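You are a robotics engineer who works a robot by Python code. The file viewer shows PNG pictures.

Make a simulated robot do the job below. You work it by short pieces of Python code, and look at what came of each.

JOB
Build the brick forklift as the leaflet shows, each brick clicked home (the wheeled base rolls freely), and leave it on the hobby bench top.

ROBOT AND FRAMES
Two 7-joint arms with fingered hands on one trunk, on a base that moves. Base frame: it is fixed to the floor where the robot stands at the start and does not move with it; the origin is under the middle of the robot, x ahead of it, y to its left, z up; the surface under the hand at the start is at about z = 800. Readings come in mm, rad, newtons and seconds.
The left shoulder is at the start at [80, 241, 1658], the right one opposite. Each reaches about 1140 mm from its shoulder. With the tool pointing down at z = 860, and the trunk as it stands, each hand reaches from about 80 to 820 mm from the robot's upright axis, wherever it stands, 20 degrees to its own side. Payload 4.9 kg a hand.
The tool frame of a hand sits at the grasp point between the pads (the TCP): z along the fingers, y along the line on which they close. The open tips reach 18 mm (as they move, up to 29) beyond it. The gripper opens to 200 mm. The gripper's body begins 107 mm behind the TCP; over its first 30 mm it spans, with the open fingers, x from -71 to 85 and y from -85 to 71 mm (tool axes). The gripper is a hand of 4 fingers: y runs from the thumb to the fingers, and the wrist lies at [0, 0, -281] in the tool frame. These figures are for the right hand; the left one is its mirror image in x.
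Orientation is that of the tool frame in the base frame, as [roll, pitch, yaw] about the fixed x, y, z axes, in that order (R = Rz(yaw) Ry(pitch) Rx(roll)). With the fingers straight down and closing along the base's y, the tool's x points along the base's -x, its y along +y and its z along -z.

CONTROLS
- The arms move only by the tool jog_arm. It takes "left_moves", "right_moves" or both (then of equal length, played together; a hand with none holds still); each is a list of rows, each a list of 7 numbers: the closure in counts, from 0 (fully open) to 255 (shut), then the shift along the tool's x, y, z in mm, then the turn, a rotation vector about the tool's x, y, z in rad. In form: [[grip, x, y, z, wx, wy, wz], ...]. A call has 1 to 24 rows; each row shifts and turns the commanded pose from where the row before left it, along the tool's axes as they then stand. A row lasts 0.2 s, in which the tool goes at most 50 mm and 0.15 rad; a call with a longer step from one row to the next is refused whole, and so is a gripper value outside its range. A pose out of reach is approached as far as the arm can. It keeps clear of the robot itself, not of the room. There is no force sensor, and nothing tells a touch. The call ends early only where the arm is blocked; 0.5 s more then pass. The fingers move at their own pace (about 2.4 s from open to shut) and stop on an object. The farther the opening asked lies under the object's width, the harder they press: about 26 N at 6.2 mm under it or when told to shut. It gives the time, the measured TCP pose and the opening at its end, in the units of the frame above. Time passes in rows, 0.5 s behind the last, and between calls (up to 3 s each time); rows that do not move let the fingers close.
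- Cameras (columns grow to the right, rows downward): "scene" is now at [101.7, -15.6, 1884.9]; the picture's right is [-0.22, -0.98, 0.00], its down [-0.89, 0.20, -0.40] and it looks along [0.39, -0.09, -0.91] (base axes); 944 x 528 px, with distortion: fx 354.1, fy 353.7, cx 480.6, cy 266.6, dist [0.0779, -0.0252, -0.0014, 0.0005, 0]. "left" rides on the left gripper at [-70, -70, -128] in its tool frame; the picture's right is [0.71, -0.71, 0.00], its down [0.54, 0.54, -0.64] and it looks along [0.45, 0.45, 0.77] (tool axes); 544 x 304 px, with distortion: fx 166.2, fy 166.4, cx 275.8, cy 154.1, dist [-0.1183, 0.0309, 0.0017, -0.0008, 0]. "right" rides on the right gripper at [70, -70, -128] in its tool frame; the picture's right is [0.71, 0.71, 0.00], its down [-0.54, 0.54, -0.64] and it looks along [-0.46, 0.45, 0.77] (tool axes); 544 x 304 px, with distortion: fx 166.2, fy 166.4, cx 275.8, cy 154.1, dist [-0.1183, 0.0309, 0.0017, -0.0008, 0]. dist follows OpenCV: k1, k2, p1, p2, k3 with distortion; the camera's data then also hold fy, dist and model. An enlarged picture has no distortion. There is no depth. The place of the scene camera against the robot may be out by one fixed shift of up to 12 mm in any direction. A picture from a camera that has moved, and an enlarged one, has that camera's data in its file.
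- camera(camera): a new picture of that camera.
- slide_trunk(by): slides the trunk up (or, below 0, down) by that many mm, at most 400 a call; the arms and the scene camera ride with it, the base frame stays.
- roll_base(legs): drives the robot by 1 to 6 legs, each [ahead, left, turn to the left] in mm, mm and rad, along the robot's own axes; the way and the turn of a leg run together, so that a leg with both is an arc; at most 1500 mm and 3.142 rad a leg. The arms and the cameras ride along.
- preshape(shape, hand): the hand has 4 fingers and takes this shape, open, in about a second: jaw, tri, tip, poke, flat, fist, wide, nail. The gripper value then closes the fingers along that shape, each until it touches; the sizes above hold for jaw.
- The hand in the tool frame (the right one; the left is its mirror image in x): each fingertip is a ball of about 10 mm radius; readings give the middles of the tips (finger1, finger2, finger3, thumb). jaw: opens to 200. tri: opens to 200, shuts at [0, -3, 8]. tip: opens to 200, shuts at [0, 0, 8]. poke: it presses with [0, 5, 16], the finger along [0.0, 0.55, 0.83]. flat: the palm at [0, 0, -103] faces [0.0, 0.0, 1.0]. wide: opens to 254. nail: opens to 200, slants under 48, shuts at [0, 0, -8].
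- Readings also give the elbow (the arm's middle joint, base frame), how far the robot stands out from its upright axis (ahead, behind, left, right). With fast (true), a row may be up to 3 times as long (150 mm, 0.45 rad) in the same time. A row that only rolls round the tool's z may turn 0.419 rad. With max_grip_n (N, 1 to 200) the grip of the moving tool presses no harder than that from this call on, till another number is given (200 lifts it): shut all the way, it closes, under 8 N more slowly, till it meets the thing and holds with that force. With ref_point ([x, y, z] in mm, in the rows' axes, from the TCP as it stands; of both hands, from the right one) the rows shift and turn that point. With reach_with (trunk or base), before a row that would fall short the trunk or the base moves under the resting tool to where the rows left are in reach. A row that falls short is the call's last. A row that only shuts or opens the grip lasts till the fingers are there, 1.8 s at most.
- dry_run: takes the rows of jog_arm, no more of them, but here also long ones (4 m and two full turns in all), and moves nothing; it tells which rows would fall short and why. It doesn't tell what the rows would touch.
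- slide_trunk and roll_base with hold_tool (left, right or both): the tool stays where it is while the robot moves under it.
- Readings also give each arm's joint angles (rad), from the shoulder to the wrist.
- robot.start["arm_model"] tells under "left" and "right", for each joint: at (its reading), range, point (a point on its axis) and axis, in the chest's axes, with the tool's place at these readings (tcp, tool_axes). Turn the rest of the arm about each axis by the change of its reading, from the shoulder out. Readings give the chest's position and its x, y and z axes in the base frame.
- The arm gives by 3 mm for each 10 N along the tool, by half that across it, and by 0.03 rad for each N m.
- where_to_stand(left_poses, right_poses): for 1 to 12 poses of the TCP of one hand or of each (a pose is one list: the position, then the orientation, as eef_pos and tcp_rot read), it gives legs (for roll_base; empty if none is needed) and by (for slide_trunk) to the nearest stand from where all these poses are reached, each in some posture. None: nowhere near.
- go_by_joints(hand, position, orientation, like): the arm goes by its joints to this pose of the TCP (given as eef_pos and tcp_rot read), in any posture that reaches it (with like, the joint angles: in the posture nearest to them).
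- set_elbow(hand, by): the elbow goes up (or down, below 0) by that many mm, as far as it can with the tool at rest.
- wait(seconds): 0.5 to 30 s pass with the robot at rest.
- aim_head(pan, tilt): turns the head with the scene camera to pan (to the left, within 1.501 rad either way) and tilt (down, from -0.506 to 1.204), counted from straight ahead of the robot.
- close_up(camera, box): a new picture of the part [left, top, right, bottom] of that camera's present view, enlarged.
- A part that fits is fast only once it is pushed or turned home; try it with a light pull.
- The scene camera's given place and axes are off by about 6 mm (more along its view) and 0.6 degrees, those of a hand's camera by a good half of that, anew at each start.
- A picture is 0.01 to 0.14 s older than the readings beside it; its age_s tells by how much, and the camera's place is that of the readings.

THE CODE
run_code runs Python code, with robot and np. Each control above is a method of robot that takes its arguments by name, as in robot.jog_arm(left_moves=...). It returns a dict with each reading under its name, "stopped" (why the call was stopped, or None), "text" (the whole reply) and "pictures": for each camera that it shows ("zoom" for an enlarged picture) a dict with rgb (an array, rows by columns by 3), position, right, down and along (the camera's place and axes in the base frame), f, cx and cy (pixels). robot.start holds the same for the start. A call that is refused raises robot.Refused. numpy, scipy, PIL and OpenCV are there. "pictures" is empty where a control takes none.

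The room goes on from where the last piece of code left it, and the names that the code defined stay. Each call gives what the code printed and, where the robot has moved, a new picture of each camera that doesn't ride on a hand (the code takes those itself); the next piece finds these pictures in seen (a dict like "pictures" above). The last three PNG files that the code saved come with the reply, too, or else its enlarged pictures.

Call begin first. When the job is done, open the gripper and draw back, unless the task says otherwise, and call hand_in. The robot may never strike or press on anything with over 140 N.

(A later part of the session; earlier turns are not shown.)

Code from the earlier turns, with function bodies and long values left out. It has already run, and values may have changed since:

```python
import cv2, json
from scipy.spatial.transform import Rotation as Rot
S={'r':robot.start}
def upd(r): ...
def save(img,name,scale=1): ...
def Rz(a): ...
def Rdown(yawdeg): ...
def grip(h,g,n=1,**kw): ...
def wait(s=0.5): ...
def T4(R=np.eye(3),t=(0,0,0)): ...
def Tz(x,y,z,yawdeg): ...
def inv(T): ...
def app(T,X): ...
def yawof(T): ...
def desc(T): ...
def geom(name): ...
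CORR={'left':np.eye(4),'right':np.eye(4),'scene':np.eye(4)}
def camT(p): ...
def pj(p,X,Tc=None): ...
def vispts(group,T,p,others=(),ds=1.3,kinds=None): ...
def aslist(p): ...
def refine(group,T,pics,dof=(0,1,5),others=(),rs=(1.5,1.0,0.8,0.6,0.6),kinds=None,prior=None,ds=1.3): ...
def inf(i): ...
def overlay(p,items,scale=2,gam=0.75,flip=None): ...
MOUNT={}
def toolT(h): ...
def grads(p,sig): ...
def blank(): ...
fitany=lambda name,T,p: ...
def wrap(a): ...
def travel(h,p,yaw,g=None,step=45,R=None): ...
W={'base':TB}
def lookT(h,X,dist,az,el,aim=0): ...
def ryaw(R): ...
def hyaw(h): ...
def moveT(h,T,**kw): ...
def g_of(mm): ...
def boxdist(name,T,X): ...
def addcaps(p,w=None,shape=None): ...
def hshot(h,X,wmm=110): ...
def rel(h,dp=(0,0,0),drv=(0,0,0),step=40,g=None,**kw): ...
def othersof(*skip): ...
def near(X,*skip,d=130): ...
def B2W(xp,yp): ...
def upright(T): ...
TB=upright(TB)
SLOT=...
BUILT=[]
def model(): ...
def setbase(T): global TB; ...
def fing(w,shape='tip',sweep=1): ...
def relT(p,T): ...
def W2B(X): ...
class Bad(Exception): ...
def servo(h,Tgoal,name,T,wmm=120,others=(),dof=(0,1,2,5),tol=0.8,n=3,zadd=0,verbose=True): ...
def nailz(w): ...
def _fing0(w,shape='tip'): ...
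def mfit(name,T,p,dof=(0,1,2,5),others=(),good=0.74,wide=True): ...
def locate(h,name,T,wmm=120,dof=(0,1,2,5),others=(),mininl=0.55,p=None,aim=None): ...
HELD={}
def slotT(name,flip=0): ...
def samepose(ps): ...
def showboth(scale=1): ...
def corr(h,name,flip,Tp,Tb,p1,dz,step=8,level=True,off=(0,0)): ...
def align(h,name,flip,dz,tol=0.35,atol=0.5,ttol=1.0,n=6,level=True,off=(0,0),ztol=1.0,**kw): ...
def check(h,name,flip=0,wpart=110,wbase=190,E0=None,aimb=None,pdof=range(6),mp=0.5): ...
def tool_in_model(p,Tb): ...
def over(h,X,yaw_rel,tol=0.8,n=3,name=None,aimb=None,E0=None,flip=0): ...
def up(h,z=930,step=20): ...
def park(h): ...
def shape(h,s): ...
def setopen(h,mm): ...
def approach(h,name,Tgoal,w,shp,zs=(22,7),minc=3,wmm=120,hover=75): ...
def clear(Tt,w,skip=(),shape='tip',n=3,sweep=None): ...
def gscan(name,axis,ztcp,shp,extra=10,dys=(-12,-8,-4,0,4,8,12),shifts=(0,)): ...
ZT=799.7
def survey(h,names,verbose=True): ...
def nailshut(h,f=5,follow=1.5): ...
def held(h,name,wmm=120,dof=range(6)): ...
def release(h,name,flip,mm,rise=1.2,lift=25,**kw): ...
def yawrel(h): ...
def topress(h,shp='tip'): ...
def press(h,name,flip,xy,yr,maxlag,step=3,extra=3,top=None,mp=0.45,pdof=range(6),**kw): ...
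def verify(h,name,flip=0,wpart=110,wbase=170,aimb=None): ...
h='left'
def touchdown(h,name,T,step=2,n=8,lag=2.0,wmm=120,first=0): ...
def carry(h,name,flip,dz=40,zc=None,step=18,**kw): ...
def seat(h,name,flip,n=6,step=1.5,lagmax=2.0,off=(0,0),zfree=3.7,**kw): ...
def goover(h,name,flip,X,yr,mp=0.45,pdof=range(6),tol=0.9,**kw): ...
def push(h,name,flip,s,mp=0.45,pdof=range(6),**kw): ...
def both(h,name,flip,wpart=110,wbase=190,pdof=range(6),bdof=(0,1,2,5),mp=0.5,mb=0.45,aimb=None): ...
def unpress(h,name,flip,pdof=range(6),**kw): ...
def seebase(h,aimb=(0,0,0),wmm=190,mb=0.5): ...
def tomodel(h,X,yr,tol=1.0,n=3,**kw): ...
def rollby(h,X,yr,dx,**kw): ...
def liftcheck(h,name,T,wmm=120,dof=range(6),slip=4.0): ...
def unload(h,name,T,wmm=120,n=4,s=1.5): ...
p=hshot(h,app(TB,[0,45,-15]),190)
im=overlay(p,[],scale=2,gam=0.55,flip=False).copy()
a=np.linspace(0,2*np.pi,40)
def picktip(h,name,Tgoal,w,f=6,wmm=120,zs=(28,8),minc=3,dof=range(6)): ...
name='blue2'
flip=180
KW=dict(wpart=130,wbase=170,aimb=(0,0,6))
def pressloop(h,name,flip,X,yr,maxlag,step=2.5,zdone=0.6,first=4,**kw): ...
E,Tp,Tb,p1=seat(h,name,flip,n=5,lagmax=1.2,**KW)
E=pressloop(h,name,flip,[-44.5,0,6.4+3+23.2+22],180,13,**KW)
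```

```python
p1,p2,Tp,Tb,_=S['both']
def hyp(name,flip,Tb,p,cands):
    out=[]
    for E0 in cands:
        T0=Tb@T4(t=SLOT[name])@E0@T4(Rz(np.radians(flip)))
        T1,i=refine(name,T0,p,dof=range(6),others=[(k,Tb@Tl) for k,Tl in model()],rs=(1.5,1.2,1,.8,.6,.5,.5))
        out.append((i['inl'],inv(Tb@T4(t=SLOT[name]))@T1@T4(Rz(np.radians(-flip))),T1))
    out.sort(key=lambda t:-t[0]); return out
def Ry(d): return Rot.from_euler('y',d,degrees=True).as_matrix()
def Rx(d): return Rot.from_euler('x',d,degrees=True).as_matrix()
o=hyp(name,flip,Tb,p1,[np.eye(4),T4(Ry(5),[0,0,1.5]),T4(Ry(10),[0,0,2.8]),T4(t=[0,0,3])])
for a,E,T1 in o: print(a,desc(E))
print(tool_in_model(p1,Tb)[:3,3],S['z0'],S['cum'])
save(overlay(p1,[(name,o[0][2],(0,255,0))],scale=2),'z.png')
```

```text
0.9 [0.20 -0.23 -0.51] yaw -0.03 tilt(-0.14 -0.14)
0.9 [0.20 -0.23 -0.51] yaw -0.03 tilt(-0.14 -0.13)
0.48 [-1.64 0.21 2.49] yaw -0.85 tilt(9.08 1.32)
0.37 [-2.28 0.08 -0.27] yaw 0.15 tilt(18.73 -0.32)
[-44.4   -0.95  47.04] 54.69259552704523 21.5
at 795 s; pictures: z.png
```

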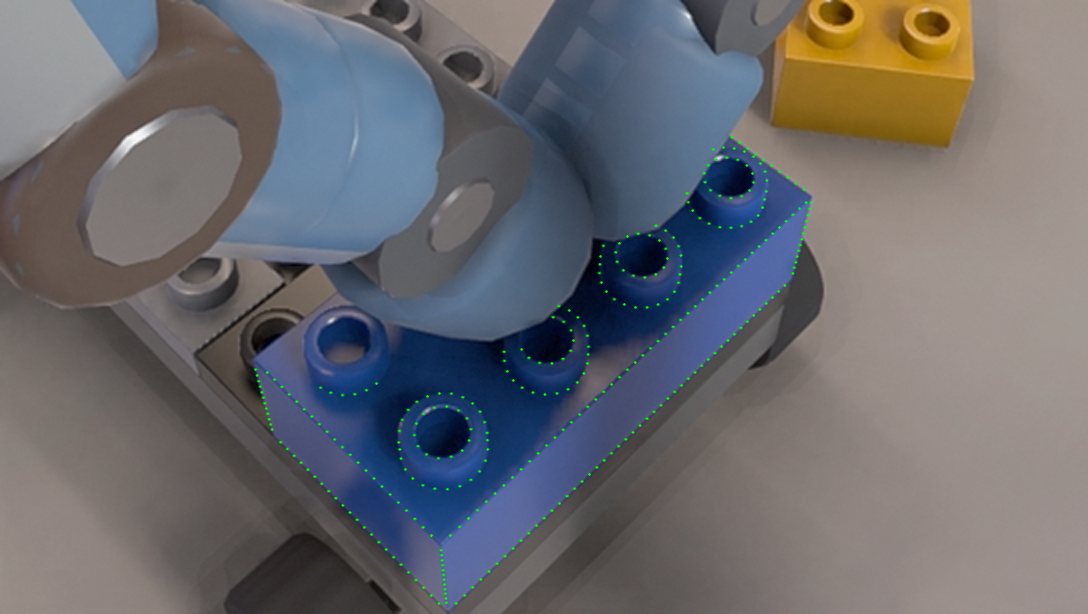

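```python
ZB=832.4
def modelshot(h,others=(),wmax=200):
    Tc=toolT(h)@MOUNT[h]@CORR[h]; Tn=toolT(h)@MOUNT[h]
    fake=dict(cam=h,position=Tn[:3,3],right=Tn[:3,0],down=Tn[:3,1],along=Tn[:3,2],f=166.,cx=275.,cy=154.,rgb=np.zeros((304,544,3),np.uint8)); addcaps(fake)
    X,_,K=vispts(model(),TB,fake,others,ds=2.5); Wp=app(TB,X); uv=pj(fake,Wp); dist=np.linalg.norm(Wp-Tc[:3,3],axis=1)
    best=None
    for j in np.random.default_rng(0).choice(len(X),min(80,len(X)),replace=False):
        w=wmax*166/dist[j]; m=(np.abs(uv[:,0]-uv[j,0])<w/2*0.95)&(np.abs(uv[:,1]-uv[j,1])<w/2*0.53)
        if best is None or m.sum()>best[0]: best=(m.sum(),j)
    return hshot(h,Wp[best[1]],wmax)
def fitbase(ps,others=()):
    T0=Tz(*TB[:2,3],ZB,yawof(TB))
    Tb,ib=mfit(model(),T0,ps,(0,1,5),others=others,good=0.6,wide=False)
    Tb,ib=refine(model(),Tb,ps,dof=(0,1,2,5),others=others,rs=(1,.8,.7,.6,.5,.5,.5))
    if ib['inl']<0.7:
        for dz in(-1,1):
            T1=Tb.copy(); C=camT(aslist(ps)[0])[:3,3]; v=app(Tb,[0,0,15])-C; T1[:3,3]+=v/v[2]*dz
            T1,i1=refine(model(),T1,ps,dof=(0,1,2,5),others=others,rs=(.8,.6,.5,.5))
            if i1['inl']>ib['inl']+0.01 and abs(T1[2,3]-ZB)<2.2: Tb,ib=T1,i1
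    return Tb,ib
def both(h,name,flip,wpart=110,wbase=180,pdof=range(6),bdof=None,mp=0.5,mb=0.45,aimb=None,hyps=False):
    wait(0.5); Tp=toolT(h)@HELD[h]
    p1=hshot(h,app(Tp,[0,0,geom(name)['h']/2]),wpart)
    p2=modelshot(h,[(name,Tp)],wbase); samepose([p1,p2]); Tp=p1['toolv']@HELD[h]
    Tp,ip=mfit(name,Tp,p1,pdof,others=[(k,W[k]) for k,_ in model()],good=0.76,wide=False)
    Tb,ib=fitbase([p1,p2],[(name,Tp)]); oth=[(k,Tb@Tl) for k,Tl in model()]
    if hyps and ip['inl']<0.76:
        c=[np.eye(4),T4(t=[0,0,3])]+[T4(R(a),[0,0,1.6]) for R in(Rx,Ry) for a in(-6,6)]
        for E0 in c:
            T1,i1=refine(name,Tb@T4(t=SLOT[name])@E0@T4(Rz(np.radians(flip))),p1,dof=pdof,others=oth,rs=(1.5,1.2,1,.8,.6,.5,.5))
            if i1['inl']>ip['inl']: Tp,ip=T1,i1
            if ip['inl']>0.8: break
    Tp,ip=refine(name,Tp,p1,dof=pdof,others=oth,rs=(.7,.6,.5))
    S['both']=(p1,p2,Tp,Tb,name)
    if ip['inl']<mp or ib['inl']<mb:
        showboth(); raise Bad('bad fit part %s base %s'%(inf(ip),inf(ib)))
    HELD[h]=inv(p1['toolv'])@Tp; setbase(upright(Tb))
    E=inv(Tb@T4(t=SLOT[name]))@Tp@T4(Rz(np.radians(-flip)))
    print('  slot',desc(E),'| p %d %.2f | b %d %.2f'%(ip['n'],ip['inl'],ib['n'],ib['inl']),'[%.1f %.1f %.1f] %.1f'%(*Tb[:3,3],yawof(Tb)),'| hz %.2f'%relT(p1,Tp)[2,3],'o',S['r'][h+'_opening'])
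    return E,Tp,Tb,p1
def check(h,name,flip=0,wpart=110,wbase=180,E0=None,aimb=None,pdof=range(6),mp=0.5):
    wait(0.5)
    HELD[h]=inv(toolT(h))@TB@T4(t=SLOT[name])@(T4(t=[0,0,1.5]) if E0 is None else E0)@T4(Rz(np.radians(flip)))
    return both(h,name,flip,wpart,wbase,pdof=pdof,mp=mp,hyps=True)
def seebase(h,aimb=None,wmm=180,mb=0.5):
    wait(0.5); p=modelshot(h,(),wmm); Tb,ib=fitbase([p])
    if ib['inl']<mb: save(overlay(p,[(model(),Tb,(255,0,0))]),'z.png'); raise Bad('base '+inf(ib))
    setbase(Tb); print('  base',desc(Tb),inf(ib),'tool',tool_in_model(p,Tb)[:3,3]); return p
S['lag']=14; S['E']=(np.eye(4),); setbase(upright(Tb))
unpress(h,name,flip,**KW); verify(h,name,flip,wpart=130)
```

```text
slot [0.16 -0.23 -0.57] yaw -0.08 tilt(0.20 0.01) | p 565 0.91 | b 2868 0.85 [479.7 -349.3 832.7] 75.9 | hz -59.94 o 89.5
  slot [0.20 -0.31 -0.76] yaw -0.09 tilt(0.29 0.03) | p 528 0.92 | b 2935 0.85 [479.7 -349.4 832.6] 75.8 | hz -60.12 o 89.5
VERIFY blue2 [0.16 -0.25 -0.56] yaw -0.12 tilt(0.30 0.06) corner heights [-0.45 -0.51 -0.61 -0.68] n827 inl 0.92 rms 0.09 n2935 inl 0.85 rms 0.11
at 802 s; pictures: scene, z.png
```

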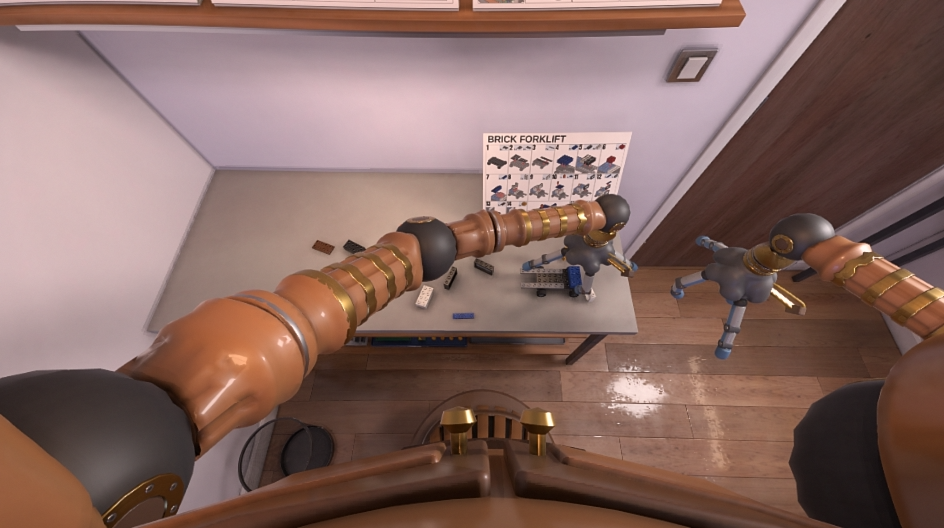

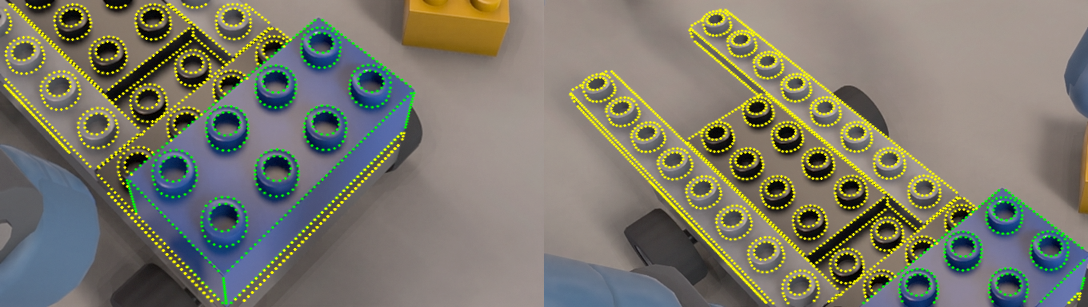

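```python
BUILT.append('blue2'); setbase(TB)
gscan('blue1','y',25,'tip',extra=7,dys=(-8,-4,0,4)); gscan('blue1','x',23,'tip',dys=(-16,-12,8,12,16),shifts=(-8,0,8))
gscan('whiteB','y',23,'tip',dys=(0,2,4,6,8)); gscan('blackB','y',23,'tip',dys=(-12,0,12,16)); gscan('blackB','x',23,'tip',dys=(4,8,12,16),shifts=(-8,0,8))
gscan('red','y',23,'tip'); gscan('slope','y',21,'tip',shifts=(3,)); gscan('wwin4','y',38,'tip');gscan('wwin4','x',40,'tip')
for roll in(-8,-5,5,8):
    Tg=W['blue1']@T4(Rdown(0)@Rx(roll),[0,0,23]); print(roll,clear(Tg,72,['blue1']))
blank()
```

```text
blue1 y shift 0 -8:-2 wwin4 | -4:-1 wwin4 | 0:0 wwin4 | 4:0 red
blue1 x shift -8 -16:4 orange | -12:1 whiteB | 8:2 whiteB | 12:8 whiteB | 16:6 bwin1
blue1 x shift 0 -16:10 orange | -12:4 whiteB | 8:5 whiteB | 12:12 whiteB | 16:12 bwin1
blue1 x shift 8 -16:12 wwin4 | -12:9 whiteB | 8:6 wwin4 | 12:10 wwin4 | 16:16 wwin4
whiteB y shift 0 0:6 blue14 | 2:8 blue14 | 4:12 blue14 | 6:12 wwin4 | 8:10 wwin4
blackB y shift 0 -12:-7 slope | 0:-11 slope | 12:-2 slope | 16:5 slope
blackB x shift -8 4:4 red | 8:7 brown | 12:2 brown | 16:2 brown
blackB x shift 0 4:0 red | 8:9 brown | 12:3 brown | 16:2 brown
blackB x shift 8 4:1 red | 8:9 red | 12:7 brown | 16:4 brown
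red y shift 0 -12:6 orange | -8:9 wwin4 | -4:10 wwin4 | 0:12 wwin4 | 4:15 wwin4 | 8:18 wwin4 | 12:21 wwin4
slope y shift 3 -12:2 red | -8:-4 red | -4:-4 red | 0:-3 red | 4:0 red | 8:5 red | 12:12 red
wwin4 y shift 0 -12:21 blue1 | -8:16 blue1 | -4:12 blue1 | 0:11 blue1 | 4:11 blue1 | 8:12 whiteB | 12:11 whiteB
wwin4 x shift 0 -12:-9 bwin1 | -8:-12 bwin1 | -4:-8 bwin1 | 0:-1 bwin1 | 4:6 bwin1 | 8:15 bwin1 | 12:15 blue1
-8 [(-8.4, 'wwin4'), (3.9, 'red'), (9.7, 'roof')]
-5 [(-4.4, 'wwin4'), (4.0, 'red'), (9.7, 'roof')]
5 [(1.9, 'wwin4'), (4.1, 'red'), (9.8, 'roof')]
8 [(4.1, 'red'), (4.5, 'wwin4'), (9.9, 'roof')]
at 802 s; pictures: z.png
```

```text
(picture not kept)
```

```python
def freespot(name,grasps,box=(470,700,-60,520),n=500,seed=0,near_to=None):
    rng=np.random.default_rng(seed); best=[]; g=geom(name); T0=W[name]
    pts=np.array([(x,y,g['h']/2) for x in np.linspace(-g['a'],g['a'],5) for y in np.linspace(-g['b'],g['b'],5)])
    for k in range(n):
        X=B2W(rng.uniform(box[0],box[1]),rng.uniform(box[2],box[3])); T=Tz(X[0],X[1],ZT,rng.uniform(-180,180))
        d=min(boxdist(k2,T2,app(T,pts)).min() for k2,T2 in othersof(name) if True)
        if d<25: continue
        c=min(clear(T@Tg,w,[name],shp)[0][0] for Tg,w,shp in grasps)
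        best.append((min(c,25)-(0 if near_to is None else np.linalg.norm(X[:2]-near_to[:2])/100),c,d,T))
    best.sort(key=lambda t:-t[0]); print('spot',best[0][1:3],desc(best[0][3]),W2B(best[0][3][:3,3])); return best[0][3]
def putdown(h,name,Tdst,w,zc=905,wmm=120):
    Tt=Tdst@inv(HELD[h]); up(h,zc,step=10)
    r=travel(h,[*Tt[:2,3],zc],ryaw(Tt[:3,:3]),R=Tt[:3,:3],step=20)
    if r['stopped']: raise Bad('stopped')
    for dz in(20,4):
        wait(0.5); held(h,name,wmm); p,nm,T=S['last']; rel(h,Tdst[:3,3]+[0,0,dz]-T[:3,3],step=10 if dz>5 else 4)
    wait(0.5); held(h,name,wmm); p,nm,T=S['last']; rel(h,[0,0,ZT-0.8-T[2,3]],step=1.5); wait(0.5)
    setopen(h,w); rel(h,[0,0,6],step=3); rel(h,[0,0,34],step=10); wait(0.5)
    T,i,p=locate(h,name,Tz(*T[:2,3],ZT,yawof(T)),wmm); W[name]=T; print('put',desc(T),inf(i))
    save(overlay(p,[(name,T,(0,255,0))],scale=1),'z.png'); return T
name='blue1'
GA=T4(Rdown(90+12),[0,0,23]); GB=T4(Rdown(0),[0,0,22])
Td=freespot(name,[(GA,44,'tip'),(GB,76,'tip')],near_to=np.array([550,0]))
T=picktip(h,name,T4(Rdown(-90+12),[0,0,23]),44,f=4)
T=putdown(h,name,Td,46)
```

```text
spot (18.9, np.float64(37.7328831441618)) [559.51 284.48 799.70] yaw 148.59 tilt(0.00 0.00) [473.8 411.7 799.7]
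clear [(11.8, 'whiteB'), (15.5, 'wwin4'), (16.0, 'bwin1')]
q [0.908, 0.96, -1.812, 1.538, 0.953, -1.353, -0.094]
seen [685.99 78.56 799.70] yaw -75.57 tilt(0.00 0.00) n546 inl 0.90 rms 0.10
 servo [686.49 77.84 800.13] yaw -75.52 tilt(0.00 0.00) n505 inl 0.93 rms 0.10 err [0.82 1.92 1.82] [ 0.14 -0.3  -0.04]
 servo [685.64 78.42 800.22] yaw -75.65 tilt(0.00 0.00) n516 inl 0.92 rms 0.10 err [-0.56  0.01  0.16] [-0.44  0.35 -0.1 ]
 servo [685.79 78.05 799.99] yaw -75.57 tilt(0.00 0.00) n548 inl 0.93 rms 0.10 err [ 0.21 -1.27 -0.34] [ 0.13  0.15 -0.08]
 servo [687.12 78.05 801.03] yaw -75.64 tilt(0.00 0.00) n548 inl 0.94 rms 0.10 err [-0.36  0.81  0.29] [ 0.08  0.16 -0.08]
 servo [688.18 78.52 800.23] yaw -75.62 tilt(0.00 0.00) n536 inl 0.93 rms 0.10 err [ 0.73  0.44 -0.11] [ 0.03 -0.31  0.41]
down [-0.12 0.18 -22.96] yaw 78.40 tilt(0.31 -0.24) n547 inl 0.94 rms 0.10
shut [-0.36 -0.02 -23.27] yaw 80.10 tilt(0.43 -0.04) n518 inl 0.93 rms 0.10 24.7 [[-126.7, 0.2, 1.7], [0.3, 24.1, 9.0], [125.6, -0.4, 0.1], [0.2, -22.8, 9.6]]
held [0.19 -0.06 -23.37] yaw 78.72 tilt(0.13 -0.19) n514 inl 0.91 rms 0.11 z 811.2 24.7
held [0.17 0.11 -23.41] yaw 78.56 tilt(-0.01 -0.01) n518 inl 0.91 rms 0.10 z 881.8 24.7
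held [0.30 -0.01 -23.35] yaw 78.43 tilt(-0.16 0.19) n517 inl 0.92 rms 0.10 z 818.7 24.7
held [-0.41 -0.03 -23.32] yaw 80.43 tilt(0.15 0.16) n521 inl 0.92 rms 0.10 z 804.9 24.7
put [559.35 284.10 800.43] yaw 151.35 tilt(0.00 0.00) n487 inl 0.95 rms 0.09
at 838 s; pictures: scene, z.png
```

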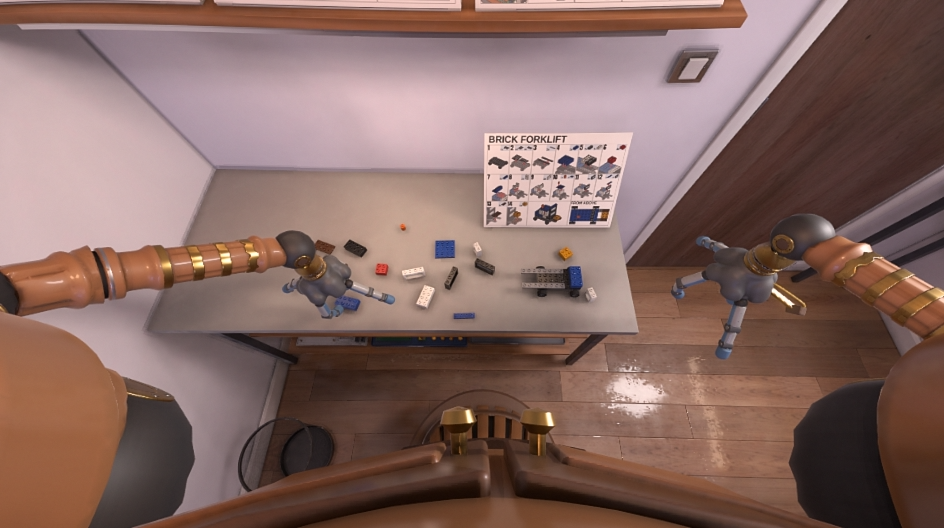

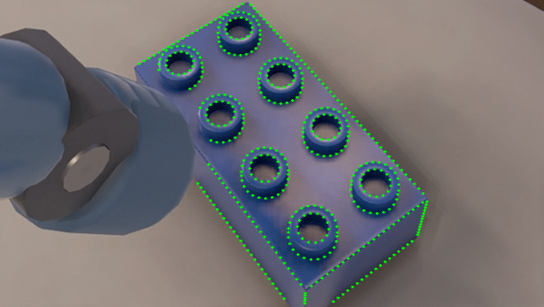

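```python
def bestflip(h,name,want):
    o=[]
    for flip in(0,180):
        Tt=TB@slotT(name,flip)@inv(HELD[h]); o.append((abs(wrap(ryaw(Tt[:3,:3])-yawof(TB)-want)),flip))
    return min(o)[1]
def placebrick(h,name,flip,offhi=(0,0),dzhi=12,dzin=None,off=(0,0),zc=905,lagmax=1.2,**kw):
    E,Tp,Tb,p1=carry(h,name,flip,zc=zc,**kw)
    if dzin is not None:
        E,Tp,Tb,p1=align(h,name,flip,dzin,tol=1.0,atol=0.8,ttol=1.5,n=3,off=offhi,ztol=2,**kw)
    corr(h,name,flip,Tp,Tb,p1,dzhi,off=offhi,step=5)
    E,Tp,Tb,p1=align(h,name,flip,dzhi,tol=1.0,atol=0.8,ttol=1.5,n=2,off=offhi,ztol=2,**kw)
    S['E']=align(h,name,flip,6,n=5,tol=0.45,off=np.array(off)*2,**kw)
    E,Tp,Tb,p1=seat(h,name,flip,n=5,lagmax=lagmax,off=off,**kw); showboth()
    if E[2,3]>3.75 or np.abs(E[:2,3]).max()>0.8: raise Bad('not seated')
    return E
KW=dict(wpart=130)
T=picktip(h,name,GB,76,f=5)
flip=bestflip(h,name,180); print('flip',flip)
E=placebrick(h,name,flip,offhi=(3,0),dzin=28,off=(0.25,0),**KW)
```

```text
clear [(21.0, 'blackB'), (21.8, 'slope'), (25.9, 'red')]
q [1.484, 1.079, -2.135, 1.89, 0.89, -1.271, -1.175]
seen [559.14 285.87 800.43] yaw 151.25 tilt(0.00 0.00) n569 inl 0.81 rms 0.13
 servo [558.98 283.53 799.99] yaw 151.13 tilt(0.00 0.00) n538 inl 0.92 rms 0.10 err [-0.84 -0.11 -0.92] [-0.07  0.22 -0.15]
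 servo [559.66 283.11 800.24] yaw 151.36 tilt(0.00 0.00) n554 inl 0.92 rms 0.10 err [-0.72  0.05 -0.75] [-0.04  0.26 -0.1 ]
down [-0.27 -0.35 -22.29] yaw -0.14 tilt(-0.13 -0.18) n555 inl 0.95 rms 0.10
shut [-0.24 0.56 -21.42] yaw -0.12 tilt(-0.14 -0.06) n548 inl 0.92 rms 0.09 61.0 [[-121.3, 0.0, 4.3], [-0.4, 40.9, 7.5], [122.2, -0.3, 4.1], [0.3, -38.3, 7.8]]
held [-0.20 0.49 -21.33] yaw -0.10 tilt(-0.15 0.02) n544 inl 0.92 rms 0.10 z 812.3 61.0
flip 180
clear at slot [(6.6, 'black34'), (6.6, 'blue2'), (6.7, 'greyR'), (7.3, 'greyL')] yaw -104.03204383724905
q [-0.286, 0.661, -1.007, 1.101, 0.541, -1.503, 1.129]
  slot [0.30 3.27 42.44] yaw -0.71 tilt(0.19 0.32) | p 547 0.91 | b 2928 0.72 [479.7 -349.4 832.6] 76.0 | hz -21.67 o 61.0
  slot [0.41 3.20 42.49] yaw -0.71 tilt(0.19 0.32) | p 547 0.90 | b 2907 0.72 [479.6 -349.4 832.6] 76.0 | hz -21.69 o 61.0
  slot [3.82 0.21 28.12] yaw 0.18 tilt(0.07 -0.11) | p 547 0.91 | b 2997 0.75 [479.8 -349.1 832.9] 76.0 | hz -21.60 o 61.0
  slot [4.16 -0.00 11.66] yaw 0.22 tilt(0.10 0.91) | p 543 0.91 | b 3145 0.75 [478.8 -349.2 832.9] 76.0 | hz -21.69 o 59.8
  slot [2.42 0.73 12.14] yaw -0.15 tilt(-0.09 -0.09) | p 543 0.90 | b 3161 0.74 [479.8 -351.2 831.9] 76.0 | hz -21.74 o 59.8
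  slot [2.37 0.67 12.12] yaw -0.16 tilt(-0.07 -0.07) | p 543 0.89 | b 3152 0.76 [479.8 -351.2 831.9] 76.0 | hz -21.76 o 59.8
  slot [1.51 -0.05 6.05] yaw -0.18 tilt(0.13 -0.15) | p 492 0.91 | b 3183 0.80 [480.2 -351.0 832.9] 76.0 | hz -21.64 o 59.8
  slot [0.19 -0.44 5.71] yaw -0.17 tilt(0.18 -0.39) | p 488 0.91 | b 3210 0.76 [480.1 -350.3 832.5] 76.0 | hz -21.77 o 59.6
  slot [-0.19 -0.62 4.39] yaw -0.19 tilt(0.19 -0.29) | p 487 0.89 | b 3241 0.77 [479.8 -349.3 831.4] 76.0 | hz -21.76 o 59.6
      lag 0.2
  slot [0.10 -0.10 3.52] yaw -0.10 tilt(0.20 -1.08) | p 491 0.91 | b 3294 0.78 [479.9 -349.4 831.9] 75.9 | hz -21.11 o 61.1
      lag 0.1
  slot [0.07 -0.08 3.29] yaw -0.02 tilt(0.42 -0.73) | p 491 0.90 | b 3296 0.77 [479.8 -349.9 831.9] 75.9 | hz -20.83 o 61.3
      lag 1.1
  slot [0.02 -0.02 3.16] yaw -0.03 tilt(0.78 -0.57) | p 492 0.90 | b 3311 0.78 [479.6 -350.6 832.4] 75.9 | hz -20.42 o 61.6
      lag 2.1
at 878 s; pictures: scene, z.png
```

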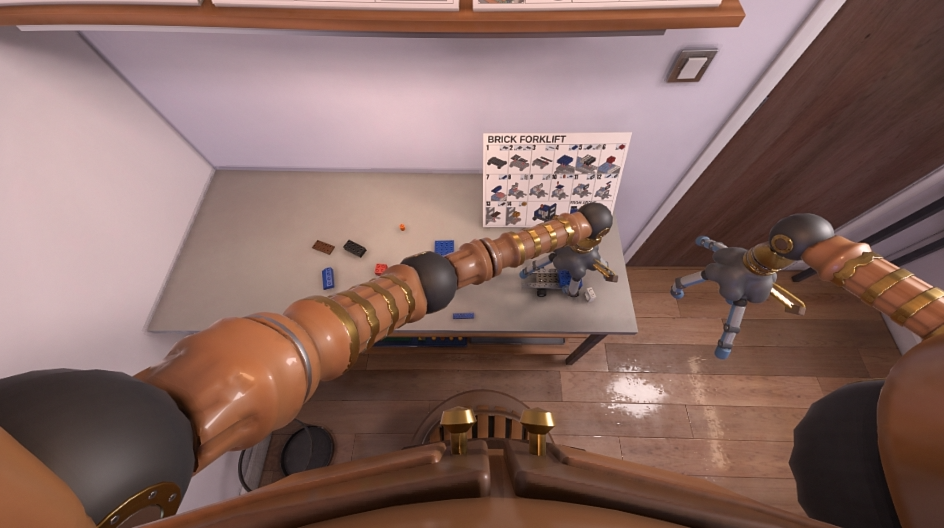

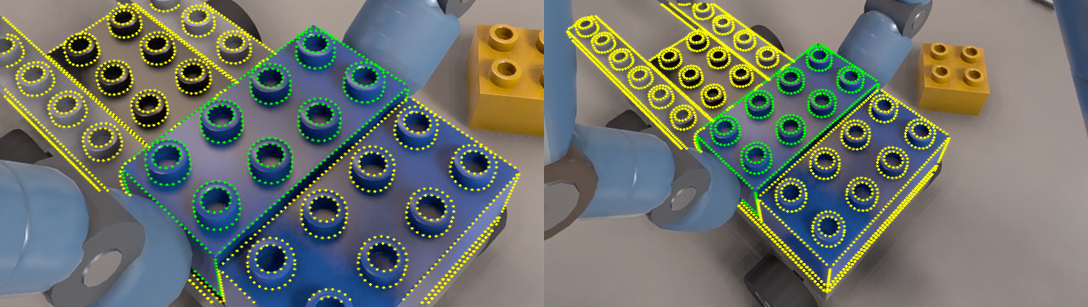

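```python
def finish(h,name,flip,xy,yr,maxlag,w,lift=40,**kw):
    release(h,name,flip,w,rise=0.8,lift=lift,**kw)
    topress(h)
    E=pressloop(h,name,flip,[xy[0],xy[1],SLOT[name][2]+3+geom(name)['h']+4+22],yr,maxlag,**kw)
    unpress(h,name,flip,**kw); E=verify(h,name,flip,wpart=kw.get('wpart',110))
    return E
def done(name,E):
    assert abs(E[2,3])<1.1 and np.abs(E[:2,3]).max()<0.8 and np.degrees(np.hypot(E[0,2],E[1,2]))<1.5
    BUILT.append(name); setbase(TB); print('BUILT',BUILT)
E=finish(h,name,flip,(-17,0),180,12,76,**KW); done(name,E)
```

```text
slot [0.10 -0.04 2.96] yaw -0.07 tilt(0.80 -0.71) | p 490 0.92 | b 3007 0.82 [479.4 -349.8 830.9] 76.1 | hz -59.54 o 75.8
  slot [0.33 -0.03 3.30] yaw 0.01 tilt(-0.05 -0.59) | p 322 0.92 | b 1777 0.80 [479.5 -349.8 830.7] 76.0 | hz -59.39 o 0.0
  slot [0.38 -0.02 3.36] yaw 0.02 tilt(-0.25 -0.59) | p 283 0.87 | b 1797 0.78 [479.8 -349.4 831.8] 76.0 | hz -51.59 o 0.0
  slot [-0.47 0.06 3.06] yaw 0.16 tilt(1.86 -0.52) | p 222 0.82 | b 1959 0.75 [479.6 -349.7 831.3] 75.9 | hz -44.16 o 0.0
  slot [-1.20 0.41 3.40] yaw 0.26 tilt(3.21 -0.86) | p 238 0.79 | b 1910 0.77 [478.9 -350.7 831.5] 75.9 | hz -44.67 o 0.0
      tool [-16.82  -0.31  54.47]
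  slot [-0.15 -0.04 3.04] yaw 0.07 tilt(1.19 -0.35) | p 221 0.84 | b 1936 0.76 [479.5 -348.8 831.2] 76.1 | hz -41.72 o 0.0
      tool [-16.13  -0.38  51.17] lag 0.7
  slot [-1.39 0.49 3.27] yaw 0.27 tilt(3.68 -0.77) | p 220 0.80 | b 1936 0.77 [479.3 -349.3 831.2] 76.1 | hz -41.13 o 0.0
      tool [-16.12  -0.29  50.8 ] lag 2.8
  slot [-1.34 0.48 3.00] yaw 0.34 tilt(3.24 -0.42) | p 217 0.80 | b 1952 0.76 [480.6 -351.6 832.7] 75.9 | hz -40.96 o 0.0
      tool [-16.24  -0.14  50.36] lag 4.9
  slot [-1.15 0.35 2.58] yaw 0.28 tilt(3.06 -0.11) | p 219 0.80 | b 1989 0.73 [480.5 -351.9 832.6] 75.9 | hz -41.01 o 0.0
      tool [-16.17  -0.11  49.98] lag 7.0
  slot [0.16 -0.05 0.00] yaw -0.06 tilt(0.07 0.46) | p 210 0.87 | b 2043 0.77 [478.6 -351.3 831.1] 76.0 | hz -40.50 o 0.0
      tool [-16.24  -0.36  46.91] lag 6.4
  slot [-0.50 -0.12 -0.57] yaw -0.03 tilt(1.89 0.13) | p 210 0.84 | b 1996 0.76 [478.7 -351.3 831.1] 76.0 | hz -40.84 o 0.0
      tool [-16.24  -0.5   46.67] lag 8.7
  slot [0.10 -0.04 -0.15] yaw -0.06 tilt(0.21 0.16) | p 210 0.84 | b 2022 0.77 [479.2 -353.7 832.5] 76.0 | hz -40.34 o 0.0
      tool [-16.19  -0.49  46.59] lag 11.1
  slot [0.08 -0.12 -0.39] yaw -0.03 tilt(0.38 -0.02) | p 511 0.93 | b 3167 0.82 [478.7 -350.5 831.3] 76.0 | hz -59.48 o 90.2
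  slot [0.06 -0.16 -0.36] yaw -0.01 tilt(0.37 0.00) | p 511 0.93 | b 3018 0.84 [478.7 -350.5 831.3] 76.0 | hz -59.41 o 90.2
VERIFY blue1 [-0.02 -0.10 -0.32] yaw -0.04 tilt(0.60 -0.05) corner heights [-0.18 -0.12 -0.51 -0.45] n1022 inl 0.89 rms 0.10 n3014 inl 0.85 rms 0.12
BUILT ['black34', 'black24', 'greyL', 'greyR', 'blue2', 'blue1']
at 912 s; pictures: scene, z.png
```

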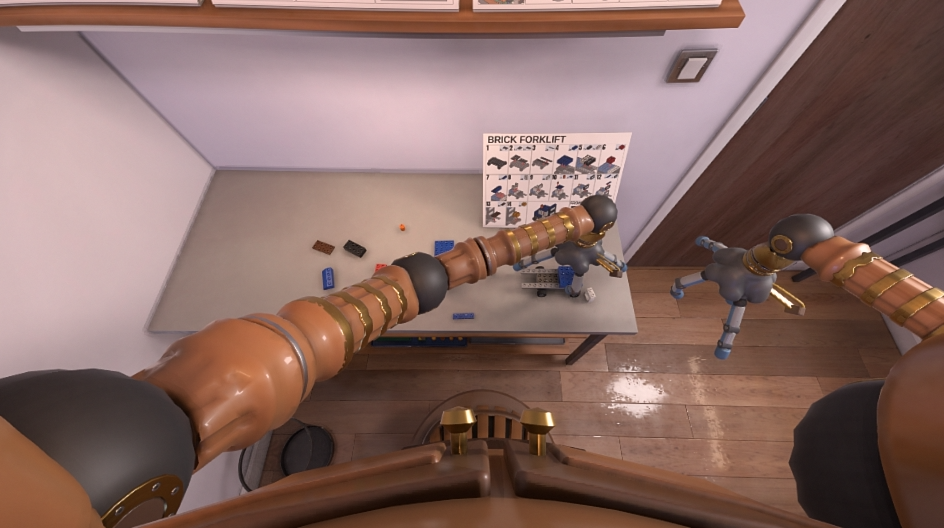

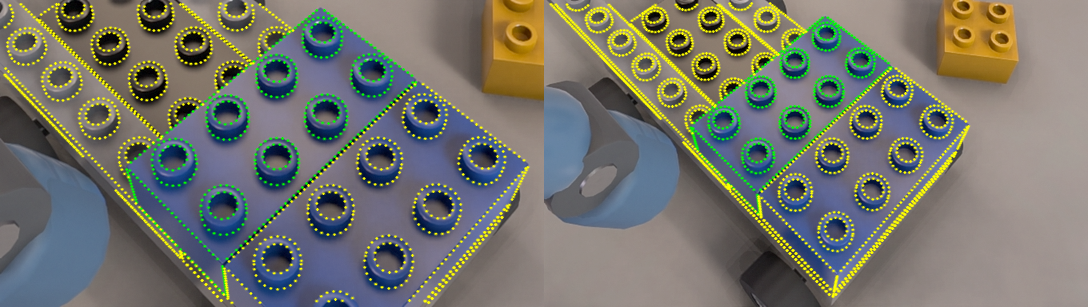

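```python
name='whiteB'
T=picktip(h,name,T4(Rdown(180+3),[0,0,22.5]),74,f=4)
flip=bestflip(h,name,180); print('flip',flip)
E=placebrick(h,name,flip,offhi=(3,0),dzin=28,off=(0.25,0),**KW)
```

```text
clear [(9.8, 'blue14'), (15.1, 'wwin4'), (26.4, 'red')]
q [0.864, -0.136, -0.915, 1.916, -0.103, -1.831, -0.253]
seen [523.79 54.80 799.70] yaw 57.44 tilt(0.00 0.00) n569 inl 0.86 rms 0.10
 servo [523.96 53.75 800.42] yaw 57.57 tilt(0.00 0.00) n532 inl 0.87 rms 0.10 err [ 0.3  -0.31  1.1 ] [ 0.03 -0.12 -0.06]
 servo [524.07 53.44 797.93] yaw 57.44 tilt(0.00 0.00) n546 inl 0.86 rms 0.10 err [-0.3  -0.38  0.37] [-0.05 -0.23  0.41]
down [-0.42 -0.14 -23.40] yaw 177.33 tilt(0.06 -0.25) n560 inl 0.86 rms 0.10
shut [-0.46 -0.10 -23.17] yaw 177.51 tilt(0.31 -0.10) n539 inl 0.82 rms 0.10 58.5 [[-127.0, 0.2, 0.8], [0.3, 40.3, 7.2], [126.0, 0.3, 0.8], [-0.2, -39.0, 7.8]]
held [-0.42 -0.10 -23.15] yaw 177.57 tilt(0.22 -0.08) n535 inl 0.84 rms 0.10 z 810.1 58.5
flip 0
clear at slot [(4.5, 'blue1'), (6.8, 'greyL'), (7.1, 'greyR'), (12.0, 'base')] yaw -101.51318212827037
q [-0.209, 0.59, -0.965, 1.197, 0.478, -1.55, 1.126]
  slot [1.46 -0.37 43.58] yaw 0.16 tilt(0.96 0.30) | p 539 0.86 | b 2321 0.79 [479.0 -351.6 833.1] 76.0 | hz -23.31 o 58.5
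  slot [1.65 -0.37 43.70] yaw 0.16 tilt(0.96 0.29) | p 539 0.86 | b 2330 0.77 [479.0 -351.6 833.1] 76.0 | hz -23.30 o 58.5
  slot [3.04 -0.60 27.94] yaw 0.16 tilt(-0.06 -0.11) | p 539 0.86 | b 2549 0.77 [479.3 -350.3 832.6] 76.0 | hz -23.18 o 58.5
  slot [2.06 -0.22 12.82] yaw 0.37 tilt(0.32 -0.42) | p 538 0.83 | b 2780 0.80 [480.3 -351.3 832.1] 76.0 | hz -22.49 o 58.5
  slot [2.05 -0.20 12.73] yaw 0.31 tilt(0.39 -0.42) | p 538 0.84 | b 2775 0.81 [480.3 -351.3 832.2] 76.0 | hz -22.51 o 58.5
  slot [0.78 -0.80 5.92] yaw -0.13 tilt(-0.33 0.23) | p 485 0.86 | b 2904 0.80 [478.8 -350.8 831.6] 76.1 | hz -22.91 o 58.5
  slot [0.74 -0.84 5.92] yaw -0.16 tilt(-0.38 0.23) | p 485 0.85 | b 2882 0.79 [478.8 -350.8 831.6] 76.1 | hz -22.93 o 58.5
  slot [0.30 1.41 5.75] yaw -0.28 tilt(0.09 -0.24) | p 485 0.84 | b 2909 0.81 [479.0 -350.1 833.0] 76.0 | hz -22.97 o 58.5
  slot [1.10 0.27 6.58] yaw 0.20 tilt(0.04 -0.00) | p 488 0.84 | b 2875 0.83 [480.5 -352.9 832.4] 75.9 | hz -22.95 o 58.5
  slot [1.05 0.21 6.65] yaw 0.19 tilt(0.05 0.00) | p 488 0.83 | b 2877 0.82 [480.6 -353.0 832.4] 76.0 | hz -22.96 o 58.5
  slot [-0.12 0.09 4.63] yaw 0.23 tilt(0.16 0.03) | p 482 0.84 | b 2916 0.82 [479.9 -350.8 831.6] 76.1 | hz -22.94 o 58.5
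      lag -0.5
  slot [-0.16 0.12 3.71] yaw 0.15 tilt(-0.01 -0.10) | p 483 0.86 | b 2963 0.82 [480.0 -351.6 832.4] 76.1 | hz -22.50 o 58.6
      lag -0.4
  slot [-0.13 0.05 3.54] yaw 0.13 tilt(-0.07 0.01) | p 484 0.85 | b 2984 0.82 [479.9 -351.8 832.3] 76.1 | hz -22.19 o 59.1
      lag 0.6
  slot [-0.09 0.02 3.39] yaw 0.15 tilt(-0.13 -0.04) | p 486 0.85 | b 2944 0.82 [478.8 -351.3 832.2] 76.0 | hz -21.68 o 59.1
      lag 1.5
at 947 s; pictures: scene, z.png
```

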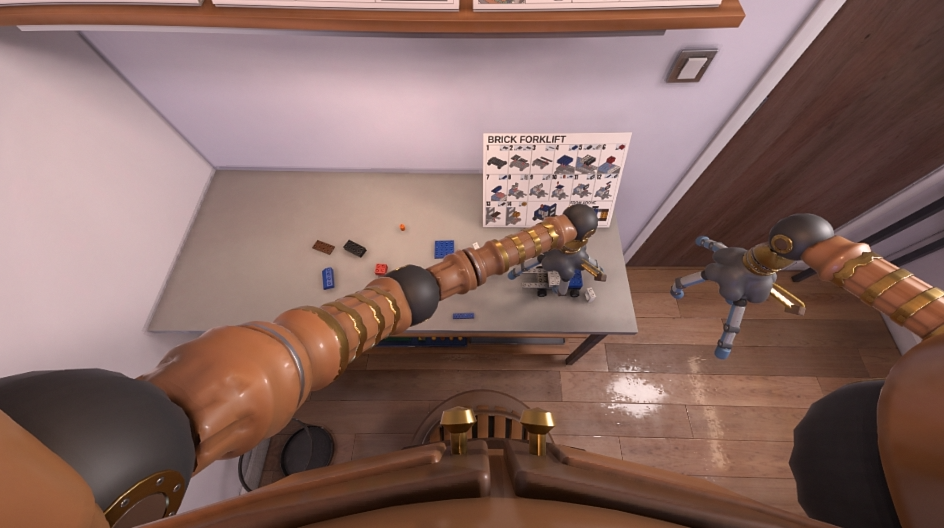

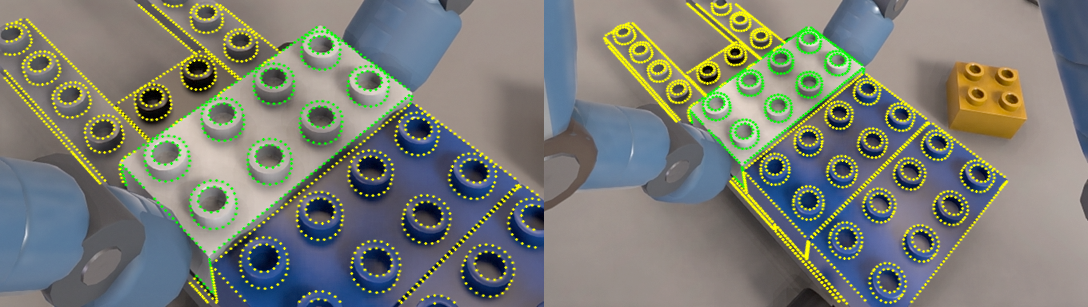

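```python
E=finish(h,name,flip,(16,0),180,13,76,**KW); done(name,E); print(S['r']['left_elbow'])
gscan('blackB','y',23,'tip',dys=(-12,-4,0,4,8,12,16),shifts=(-4,0,4)); gscan('blackB','x',23,'tip',dys=(0,4,8,12),shifts=(0,8))
```

```text
slot [-0.04 0.00 3.34] yaw 0.14 tilt(-0.23 0.02) | p 479 0.88 | b 2769 0.82 [480.1 -350.7 832.8] 76.0 | hz -60.08 o 75.0
  slot [-0.05 0.06 3.39] yaw 0.04 tilt(-0.10 0.15) | p 321 0.86 | b 2006 0.82 [480.2 -350.7 832.6] 76.0 | hz -60.23 o 0.5
  slot [-0.13 0.07 3.48] yaw 0.08 tilt(-0.01 0.13) | p 297 0.84 | b 2034 0.80 [480.1 -350.5 832.6] 76.0 | hz -50.78 o 0.5
  slot [-0.13 0.02 3.40] yaw 0.08 tilt(0.02 0.17) | p 252 0.85 | b 2049 0.83 [480.3 -351.3 831.9] 76.1 | hz -44.68 o 0.5
      tool [16.36  0.26 54.48]
  slot [-0.20 0.08 3.52] yaw 0.05 tilt(-0.00 0.20) | p 227 0.84 | b 2056 0.80 [480.0 -350.5 833.2] 76.0 | hz -41.61 o 0.5
      tool [15.88  0.06 51.53] lag 1.1
  slot [-0.17 0.06 3.43] yaw 0.05 tilt(-0.15 0.09) | p 221 0.86 | b 2160 0.81 [479.9 -350.8 832.0] 76.1 | hz -41.40 o 0.5
      tool [15.85 -0.21 51.23] lag 3.3
  slot [-0.17 0.06 3.21] yaw 0.06 tilt(-0.17 -0.12) | p 222 0.86 | b 2136 0.80 [479.8 -351.3 831.9] 76.1 | hz -41.29 o 0.5
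      tool [15.85 -0.33 50.9 ] lag 5.4
  slot [-0.27 0.06 3.13] yaw 0.02 tilt(-0.02 -0.06) | p 224 0.86 | b 2141 0.81 [479.8 -351.3 832.0] 76.1 | hz -41.22 o 0.5
      tool [15.84 -0.24 50.75] lag 7.8
  slot [-0.26 0.07 2.96] yaw -0.01 tilt(-0.08 -0.26) | p 221 0.88 | b 2138 0.81 [479.2 -351.6 831.2] 76.0 | hz -41.19 o 0.5
      tool [15.82 -0.37 50.55] lag 10.1
  slot [-0.36 0.00 0.00] yaw 0.01 tilt(0.89 0.07) | p 221 0.90 | b 2074 0.80 [479.5 -352.4 831.9] 76.0 | hz -41.15 o 0.5
      tool [16.09 -0.43 47.55] lag 9.6
  slot [-0.30 -0.00 0.01] yaw 0.01 tilt(0.71 0.10) | p 219 0.87 | b 2183 0.78 [479.4 -352.9 832.0] 76.0 | hz -41.07 o 0.5
      tool [16.09 -0.46 47.47] lag 12.0
  slot [-0.03 -0.03 -0.00] yaw 0.08 tilt(0.22 -0.08) | p 511 0.91 | b 3057 0.84 [479.7 -350.6 832.1] 75.9 | hz -59.54 o 90.5
  slot [-0.01 -0.04 -0.10] yaw 0.09 tilt(0.22 -0.09) | p 509 0.90 | b 2992 0.84 [479.8 -350.6 832.1] 75.9 | hz -59.61 o 90.5
VERIFY whiteB [-0.08 -0.00 -0.07] yaw 0.05 tilt(0.29 -0.08) corner heights [-0.03  0.05 -0.19 -0.11] n1017 inl 0.85 rms 0.10 n2993 inl 0.84 rms 0.12
BUILT ['black34', 'black24', 'greyL', 'greyR', 'blue2', 'blue1', 'whiteB']
[362.4, 61.8, 1230.2]
blackB y shift -4 -12:-7 slope | -4:-7 slope | 0:-8 slope | 4:-10 slope | 8:-10 slope | 12:-4 slope | 16:3 slope
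blackB y shift 0 -12:-7 slope | -4:-7 slope | 0:-11 slope | 4:-10 slope | 8:-7 slope | 12:-2 slope | 16:5 slope
blackB y shift 4 -12:-7 slope | -4:-7 slope | 0:-11 slope | 4:-11 slope | 8:-6 slope | 12:0 slope | 16:8 slope
blackB x shift 0 0:-6 red | 4:0 red | 8:9 brown | 12:3 brown
blackB x shift 8 0:-6 red | 4:1 red | 8:9 red | 12:7 brown
at 980 s; pictures: scene, z.png
```

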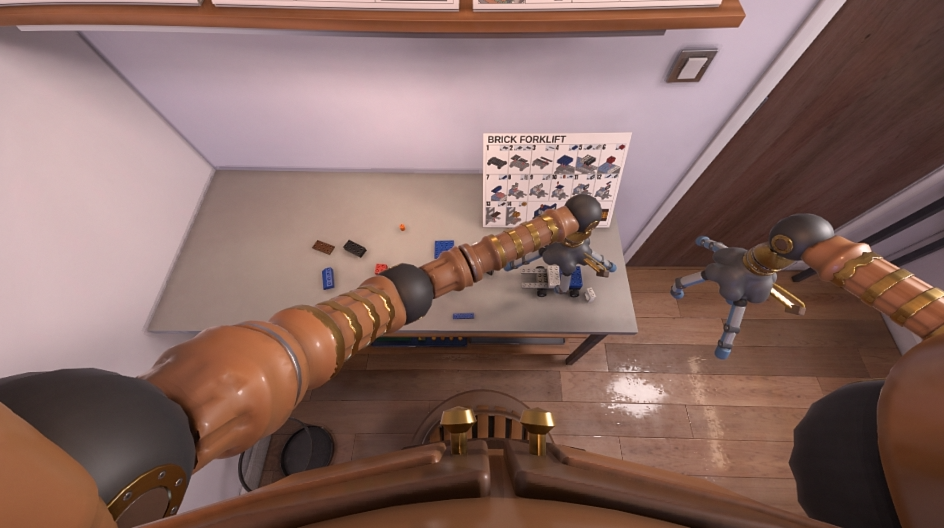

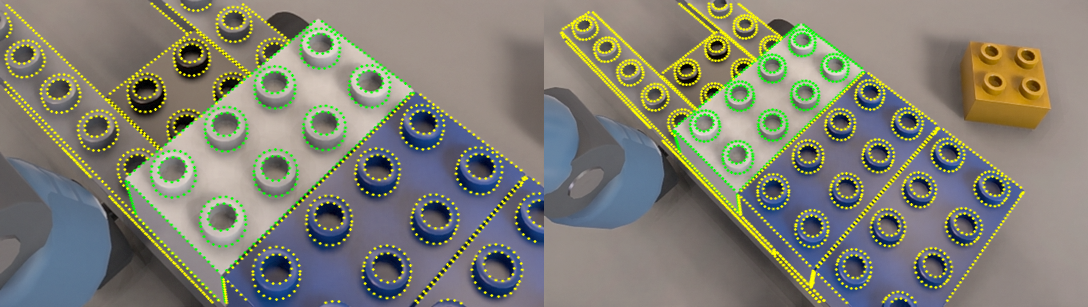

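```python
up(h,940); r=upd(robot.set_elbow(hand='left',by=180)); print(r['left_elbow'],r['left_joint angles'])
name='blackB'
GA=T4(Rdown(-90+8),[0,0,23])
Td=freespot(name,[(GA,44,'tip'),(GB,76,'tip')],near_to=np.array([540,50]),box=(480,700,-60,520))
T=picktip(h,name,GA,44,f=4)
T=putdown(h,name,Td,46)
```

```text
[508.8, 38.2, 1412.2] [-0.108, 1.197, -1.941, 1.274, 1.286, -1.121, 1.508]
spot (31.0, np.float64(50.77219895983629)) [571.71 249.49 799.70] yaw -97.68 tilt(0.00 -0.00) [494.12 380.71 799.7 ]
clear [(8.7, 'brown'), (8.7, 'red'), (38.0, 'slope')]
q [0.92, 1.365, -2.222, 1.398, 1.442, -0.895, 0.25]
seen [742.61 246.18 799.70] yaw -41.80 tilt(0.00 0.00) n562 inl 0.88 rms 0.10
 servo [741.46 246.27 799.85] yaw -41.86 tilt(0.00 0.00) n516 inl 0.87 rms 0.10 err [2.14 0.77 1.  ] [ 0.04 -0.04 -0.27]
 servo [742.08 246.20 800.15] yaw -41.90 tilt(0.00 0.00) n502 inl 0.85 rms 0.11 err [-0.18  0.23  0.19] [ 0.01 -0.1   0.21]
 servo [741.64 246.07 800.48] yaw -41.90 tilt(0.00 0.00) n537 inl 0.92 rms 0.11 err [ 0.16 -0.06 -0.76] [ 0.05 -0.1   0.24]
down [0.16 0.64 -23.45] yaw 82.24 tilt(0.13 -0.02) n546 inl 0.91 rms 0.11
shut [0.26 0.44 -23.52] yaw 83.13 tilt(-0.15 0.24) n517 inl 0.88 rms 0.11 24.2 [[-126.6, 0.1, 1.2], [-0.3, 24.8, 9.0], [126.3, 0.4, 1.3], [-0.7, -22.0, 9.6]]
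held [0.17 0.40 -23.58] yaw 83.44 tilt(-0.13 0.48) n522 inl 0.88 rms 0.12 z 809.9 24.2
held [0.30 0.37 -23.87] yaw 82.94 tilt(0.16 -0.30) n517 inl 0.83 rms 0.10 z 881.9 23.6
held [0.32 0.31 -23.85] yaw 83.05 tilt(0.12 -0.16) n517 inl 0.82 rms 0.11 z 818.8 23.6
held [0.32 0.34 -23.88] yaw 83.09 tilt(0.05 -0.18) n517 inl 0.81 rms 0.11 z 803.2 23.6
put [571.38 248.65 800.33] yaw -97.68 tilt(0.00 0.00) n479 inl 0.84 rms 0.09
at 1017 s; pictures: scene, z.png
```

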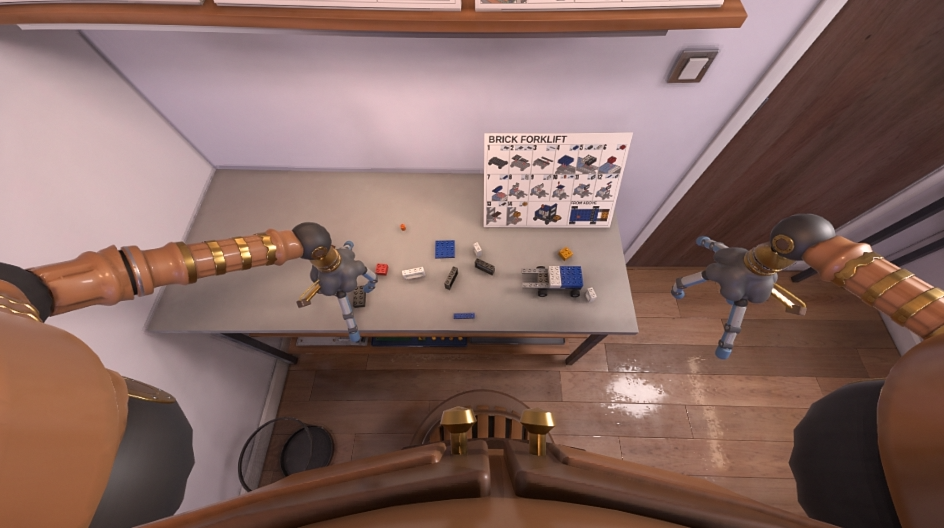

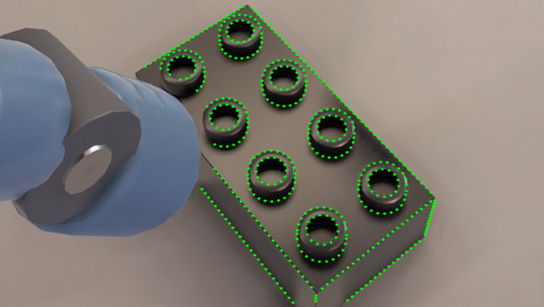

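```python
T=picktip(h,name,T4(Rdown(0),[3,0,22.5]),76,f=3)
flip=bestflip(h,name,180); print('flip',flip)
E=placebrick(h,name,flip,offhi=(2.5,0),dzin=28,off=(0.25,0),**KW)
```

```text
clear [(29.5, 'slope'), (32.1, 'red'), (32.4, 'wwin4')]
q [1.438, 0.997, -2.066, 1.876, 0.859, -1.354, 0.777]
seen [571.14 248.63 800.33] yaw -97.48 tilt(0.00 0.00) n569 inl 0.84 rms 0.10
 servo [571.64 248.43 799.82] yaw -97.50 tilt(0.00 0.00) n527 inl 0.88 rms 0.09 err [ 0.19  1.63 -0.38] [-0.06  0.08 -0.2 ]
 servo [572.14 248.21 800.18] yaw -97.50 tilt(0.00 0.00) n528 inl 0.88 rms 0.09 err [-0.2  -0.46  0.65] [-0.14  0.12 -0.19]
 servo [570.40 247.54 800.48] yaw -97.52 tilt(0.00 0.00) n548 inl 0.89 rms 0.09 err [-0.71 -0.39  0.07] [ 0.27 -0.09  0.31]
down [-3.84 -0.43 -22.55] yaw 0.28 tilt(0.38 -0.01) n568 inl 0.89 rms 0.10
shut [-3.96 -1.20 -22.77] yaw 0.15 tilt(0.38 -0.51) n521 inl 0.89 rms 0.09 58.1 [[-136.6, -0.1, -5.3], [-0.2, 38.9, 8.2], [132.3, -0.6, -1.4], [-0.2, -39.6, 9.1]]
held [-3.80 -0.70 -23.03] yaw 0.17 tilt(0.07 0.53) n531 inl 0.91 rms 0.10 z 810.1 57.6
flip 180
clear at slot [(2.7, 'whiteB'), (5.6, 'greyL'), (6.8, 'greyR'), (10.9, 'base')] yaw -104.19866015668087
q [0.003, 0.763, -1.431, 1.271, 0.752, -1.435, 1.253]
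  slot [0.40 -1.40 43.51] yaw -0.18 tilt(0.63 0.54) | p 529 0.86 | b 2448 0.79 [479.3 -351.5 832.7] 75.9 | hz -23.36 o 57.2
  slot [0.49 -1.47 43.62] yaw -0.19 tilt(0.64 0.55) | p 529 0.86 | b 2458 0.80 [479.3 -351.5 832.6] 75.9 | hz -23.36 o 57.2
  slot [2.52 0.79 27.78] yaw -0.14 tilt(0.18 -0.14) | p 530 0.85 | b 2594 0.78 [479.2 -350.6 832.7] 76.0 | hz -23.23 o 57.2
  slot [2.46 0.34 11.91] yaw 0.25 tilt(-0.63 -0.13) | p 529 0.84 | b 2669 0.80 [478.7 -351.4 832.9] 76.0 | hz -23.39 o 57.2
  slot [2.41 0.37 11.97] yaw 0.23 tilt(-0.68 -0.12) | p 529 0.84 | b 2651 0.80 [478.7 -351.4 832.9] 76.0 | hz -23.38 o 57.2
  slot [0.18 0.19 7.07] yaw -0.02 tilt(0.58 0.17) | p 477 0.85 | b 2743 0.84 [478.6 -350.7 832.6] 76.1 | hz -23.05 o 57.2
  slot [0.59 0.38 5.51] yaw 0.00 tilt(-0.16 -0.40) | p 477 0.86 | b 2795 0.80 [478.5 -350.5 832.0] 76.0 | hz -23.04 o 57.2
  slot [0.08 -0.10 3.67] yaw 0.04 tilt(-0.04 -0.31) | p 474 0.85 | b 2783 0.83 [479.5 -350.3 831.7] 76.1 | hz -23.06 o 57.2
      lag -0.3
  slot [0.04 -0.07 3.54] yaw 0.03 tilt(-0.25 -0.26) | p 472 0.86 | b 2798 0.82 [479.5 -350.4 831.7] 76.1 | hz -22.68 o 57.1
      lag 0.7
  slot [0.09 -0.09 3.38] yaw 0.02 tilt(-0.48 -0.15) | p 473 0.85 | b 2806 0.81 [479.1 -349.9 832.4] 76.1 | hz -22.18 o 57.2
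      lag 1.5
at 1053 s; pictures: scene, z.png
```

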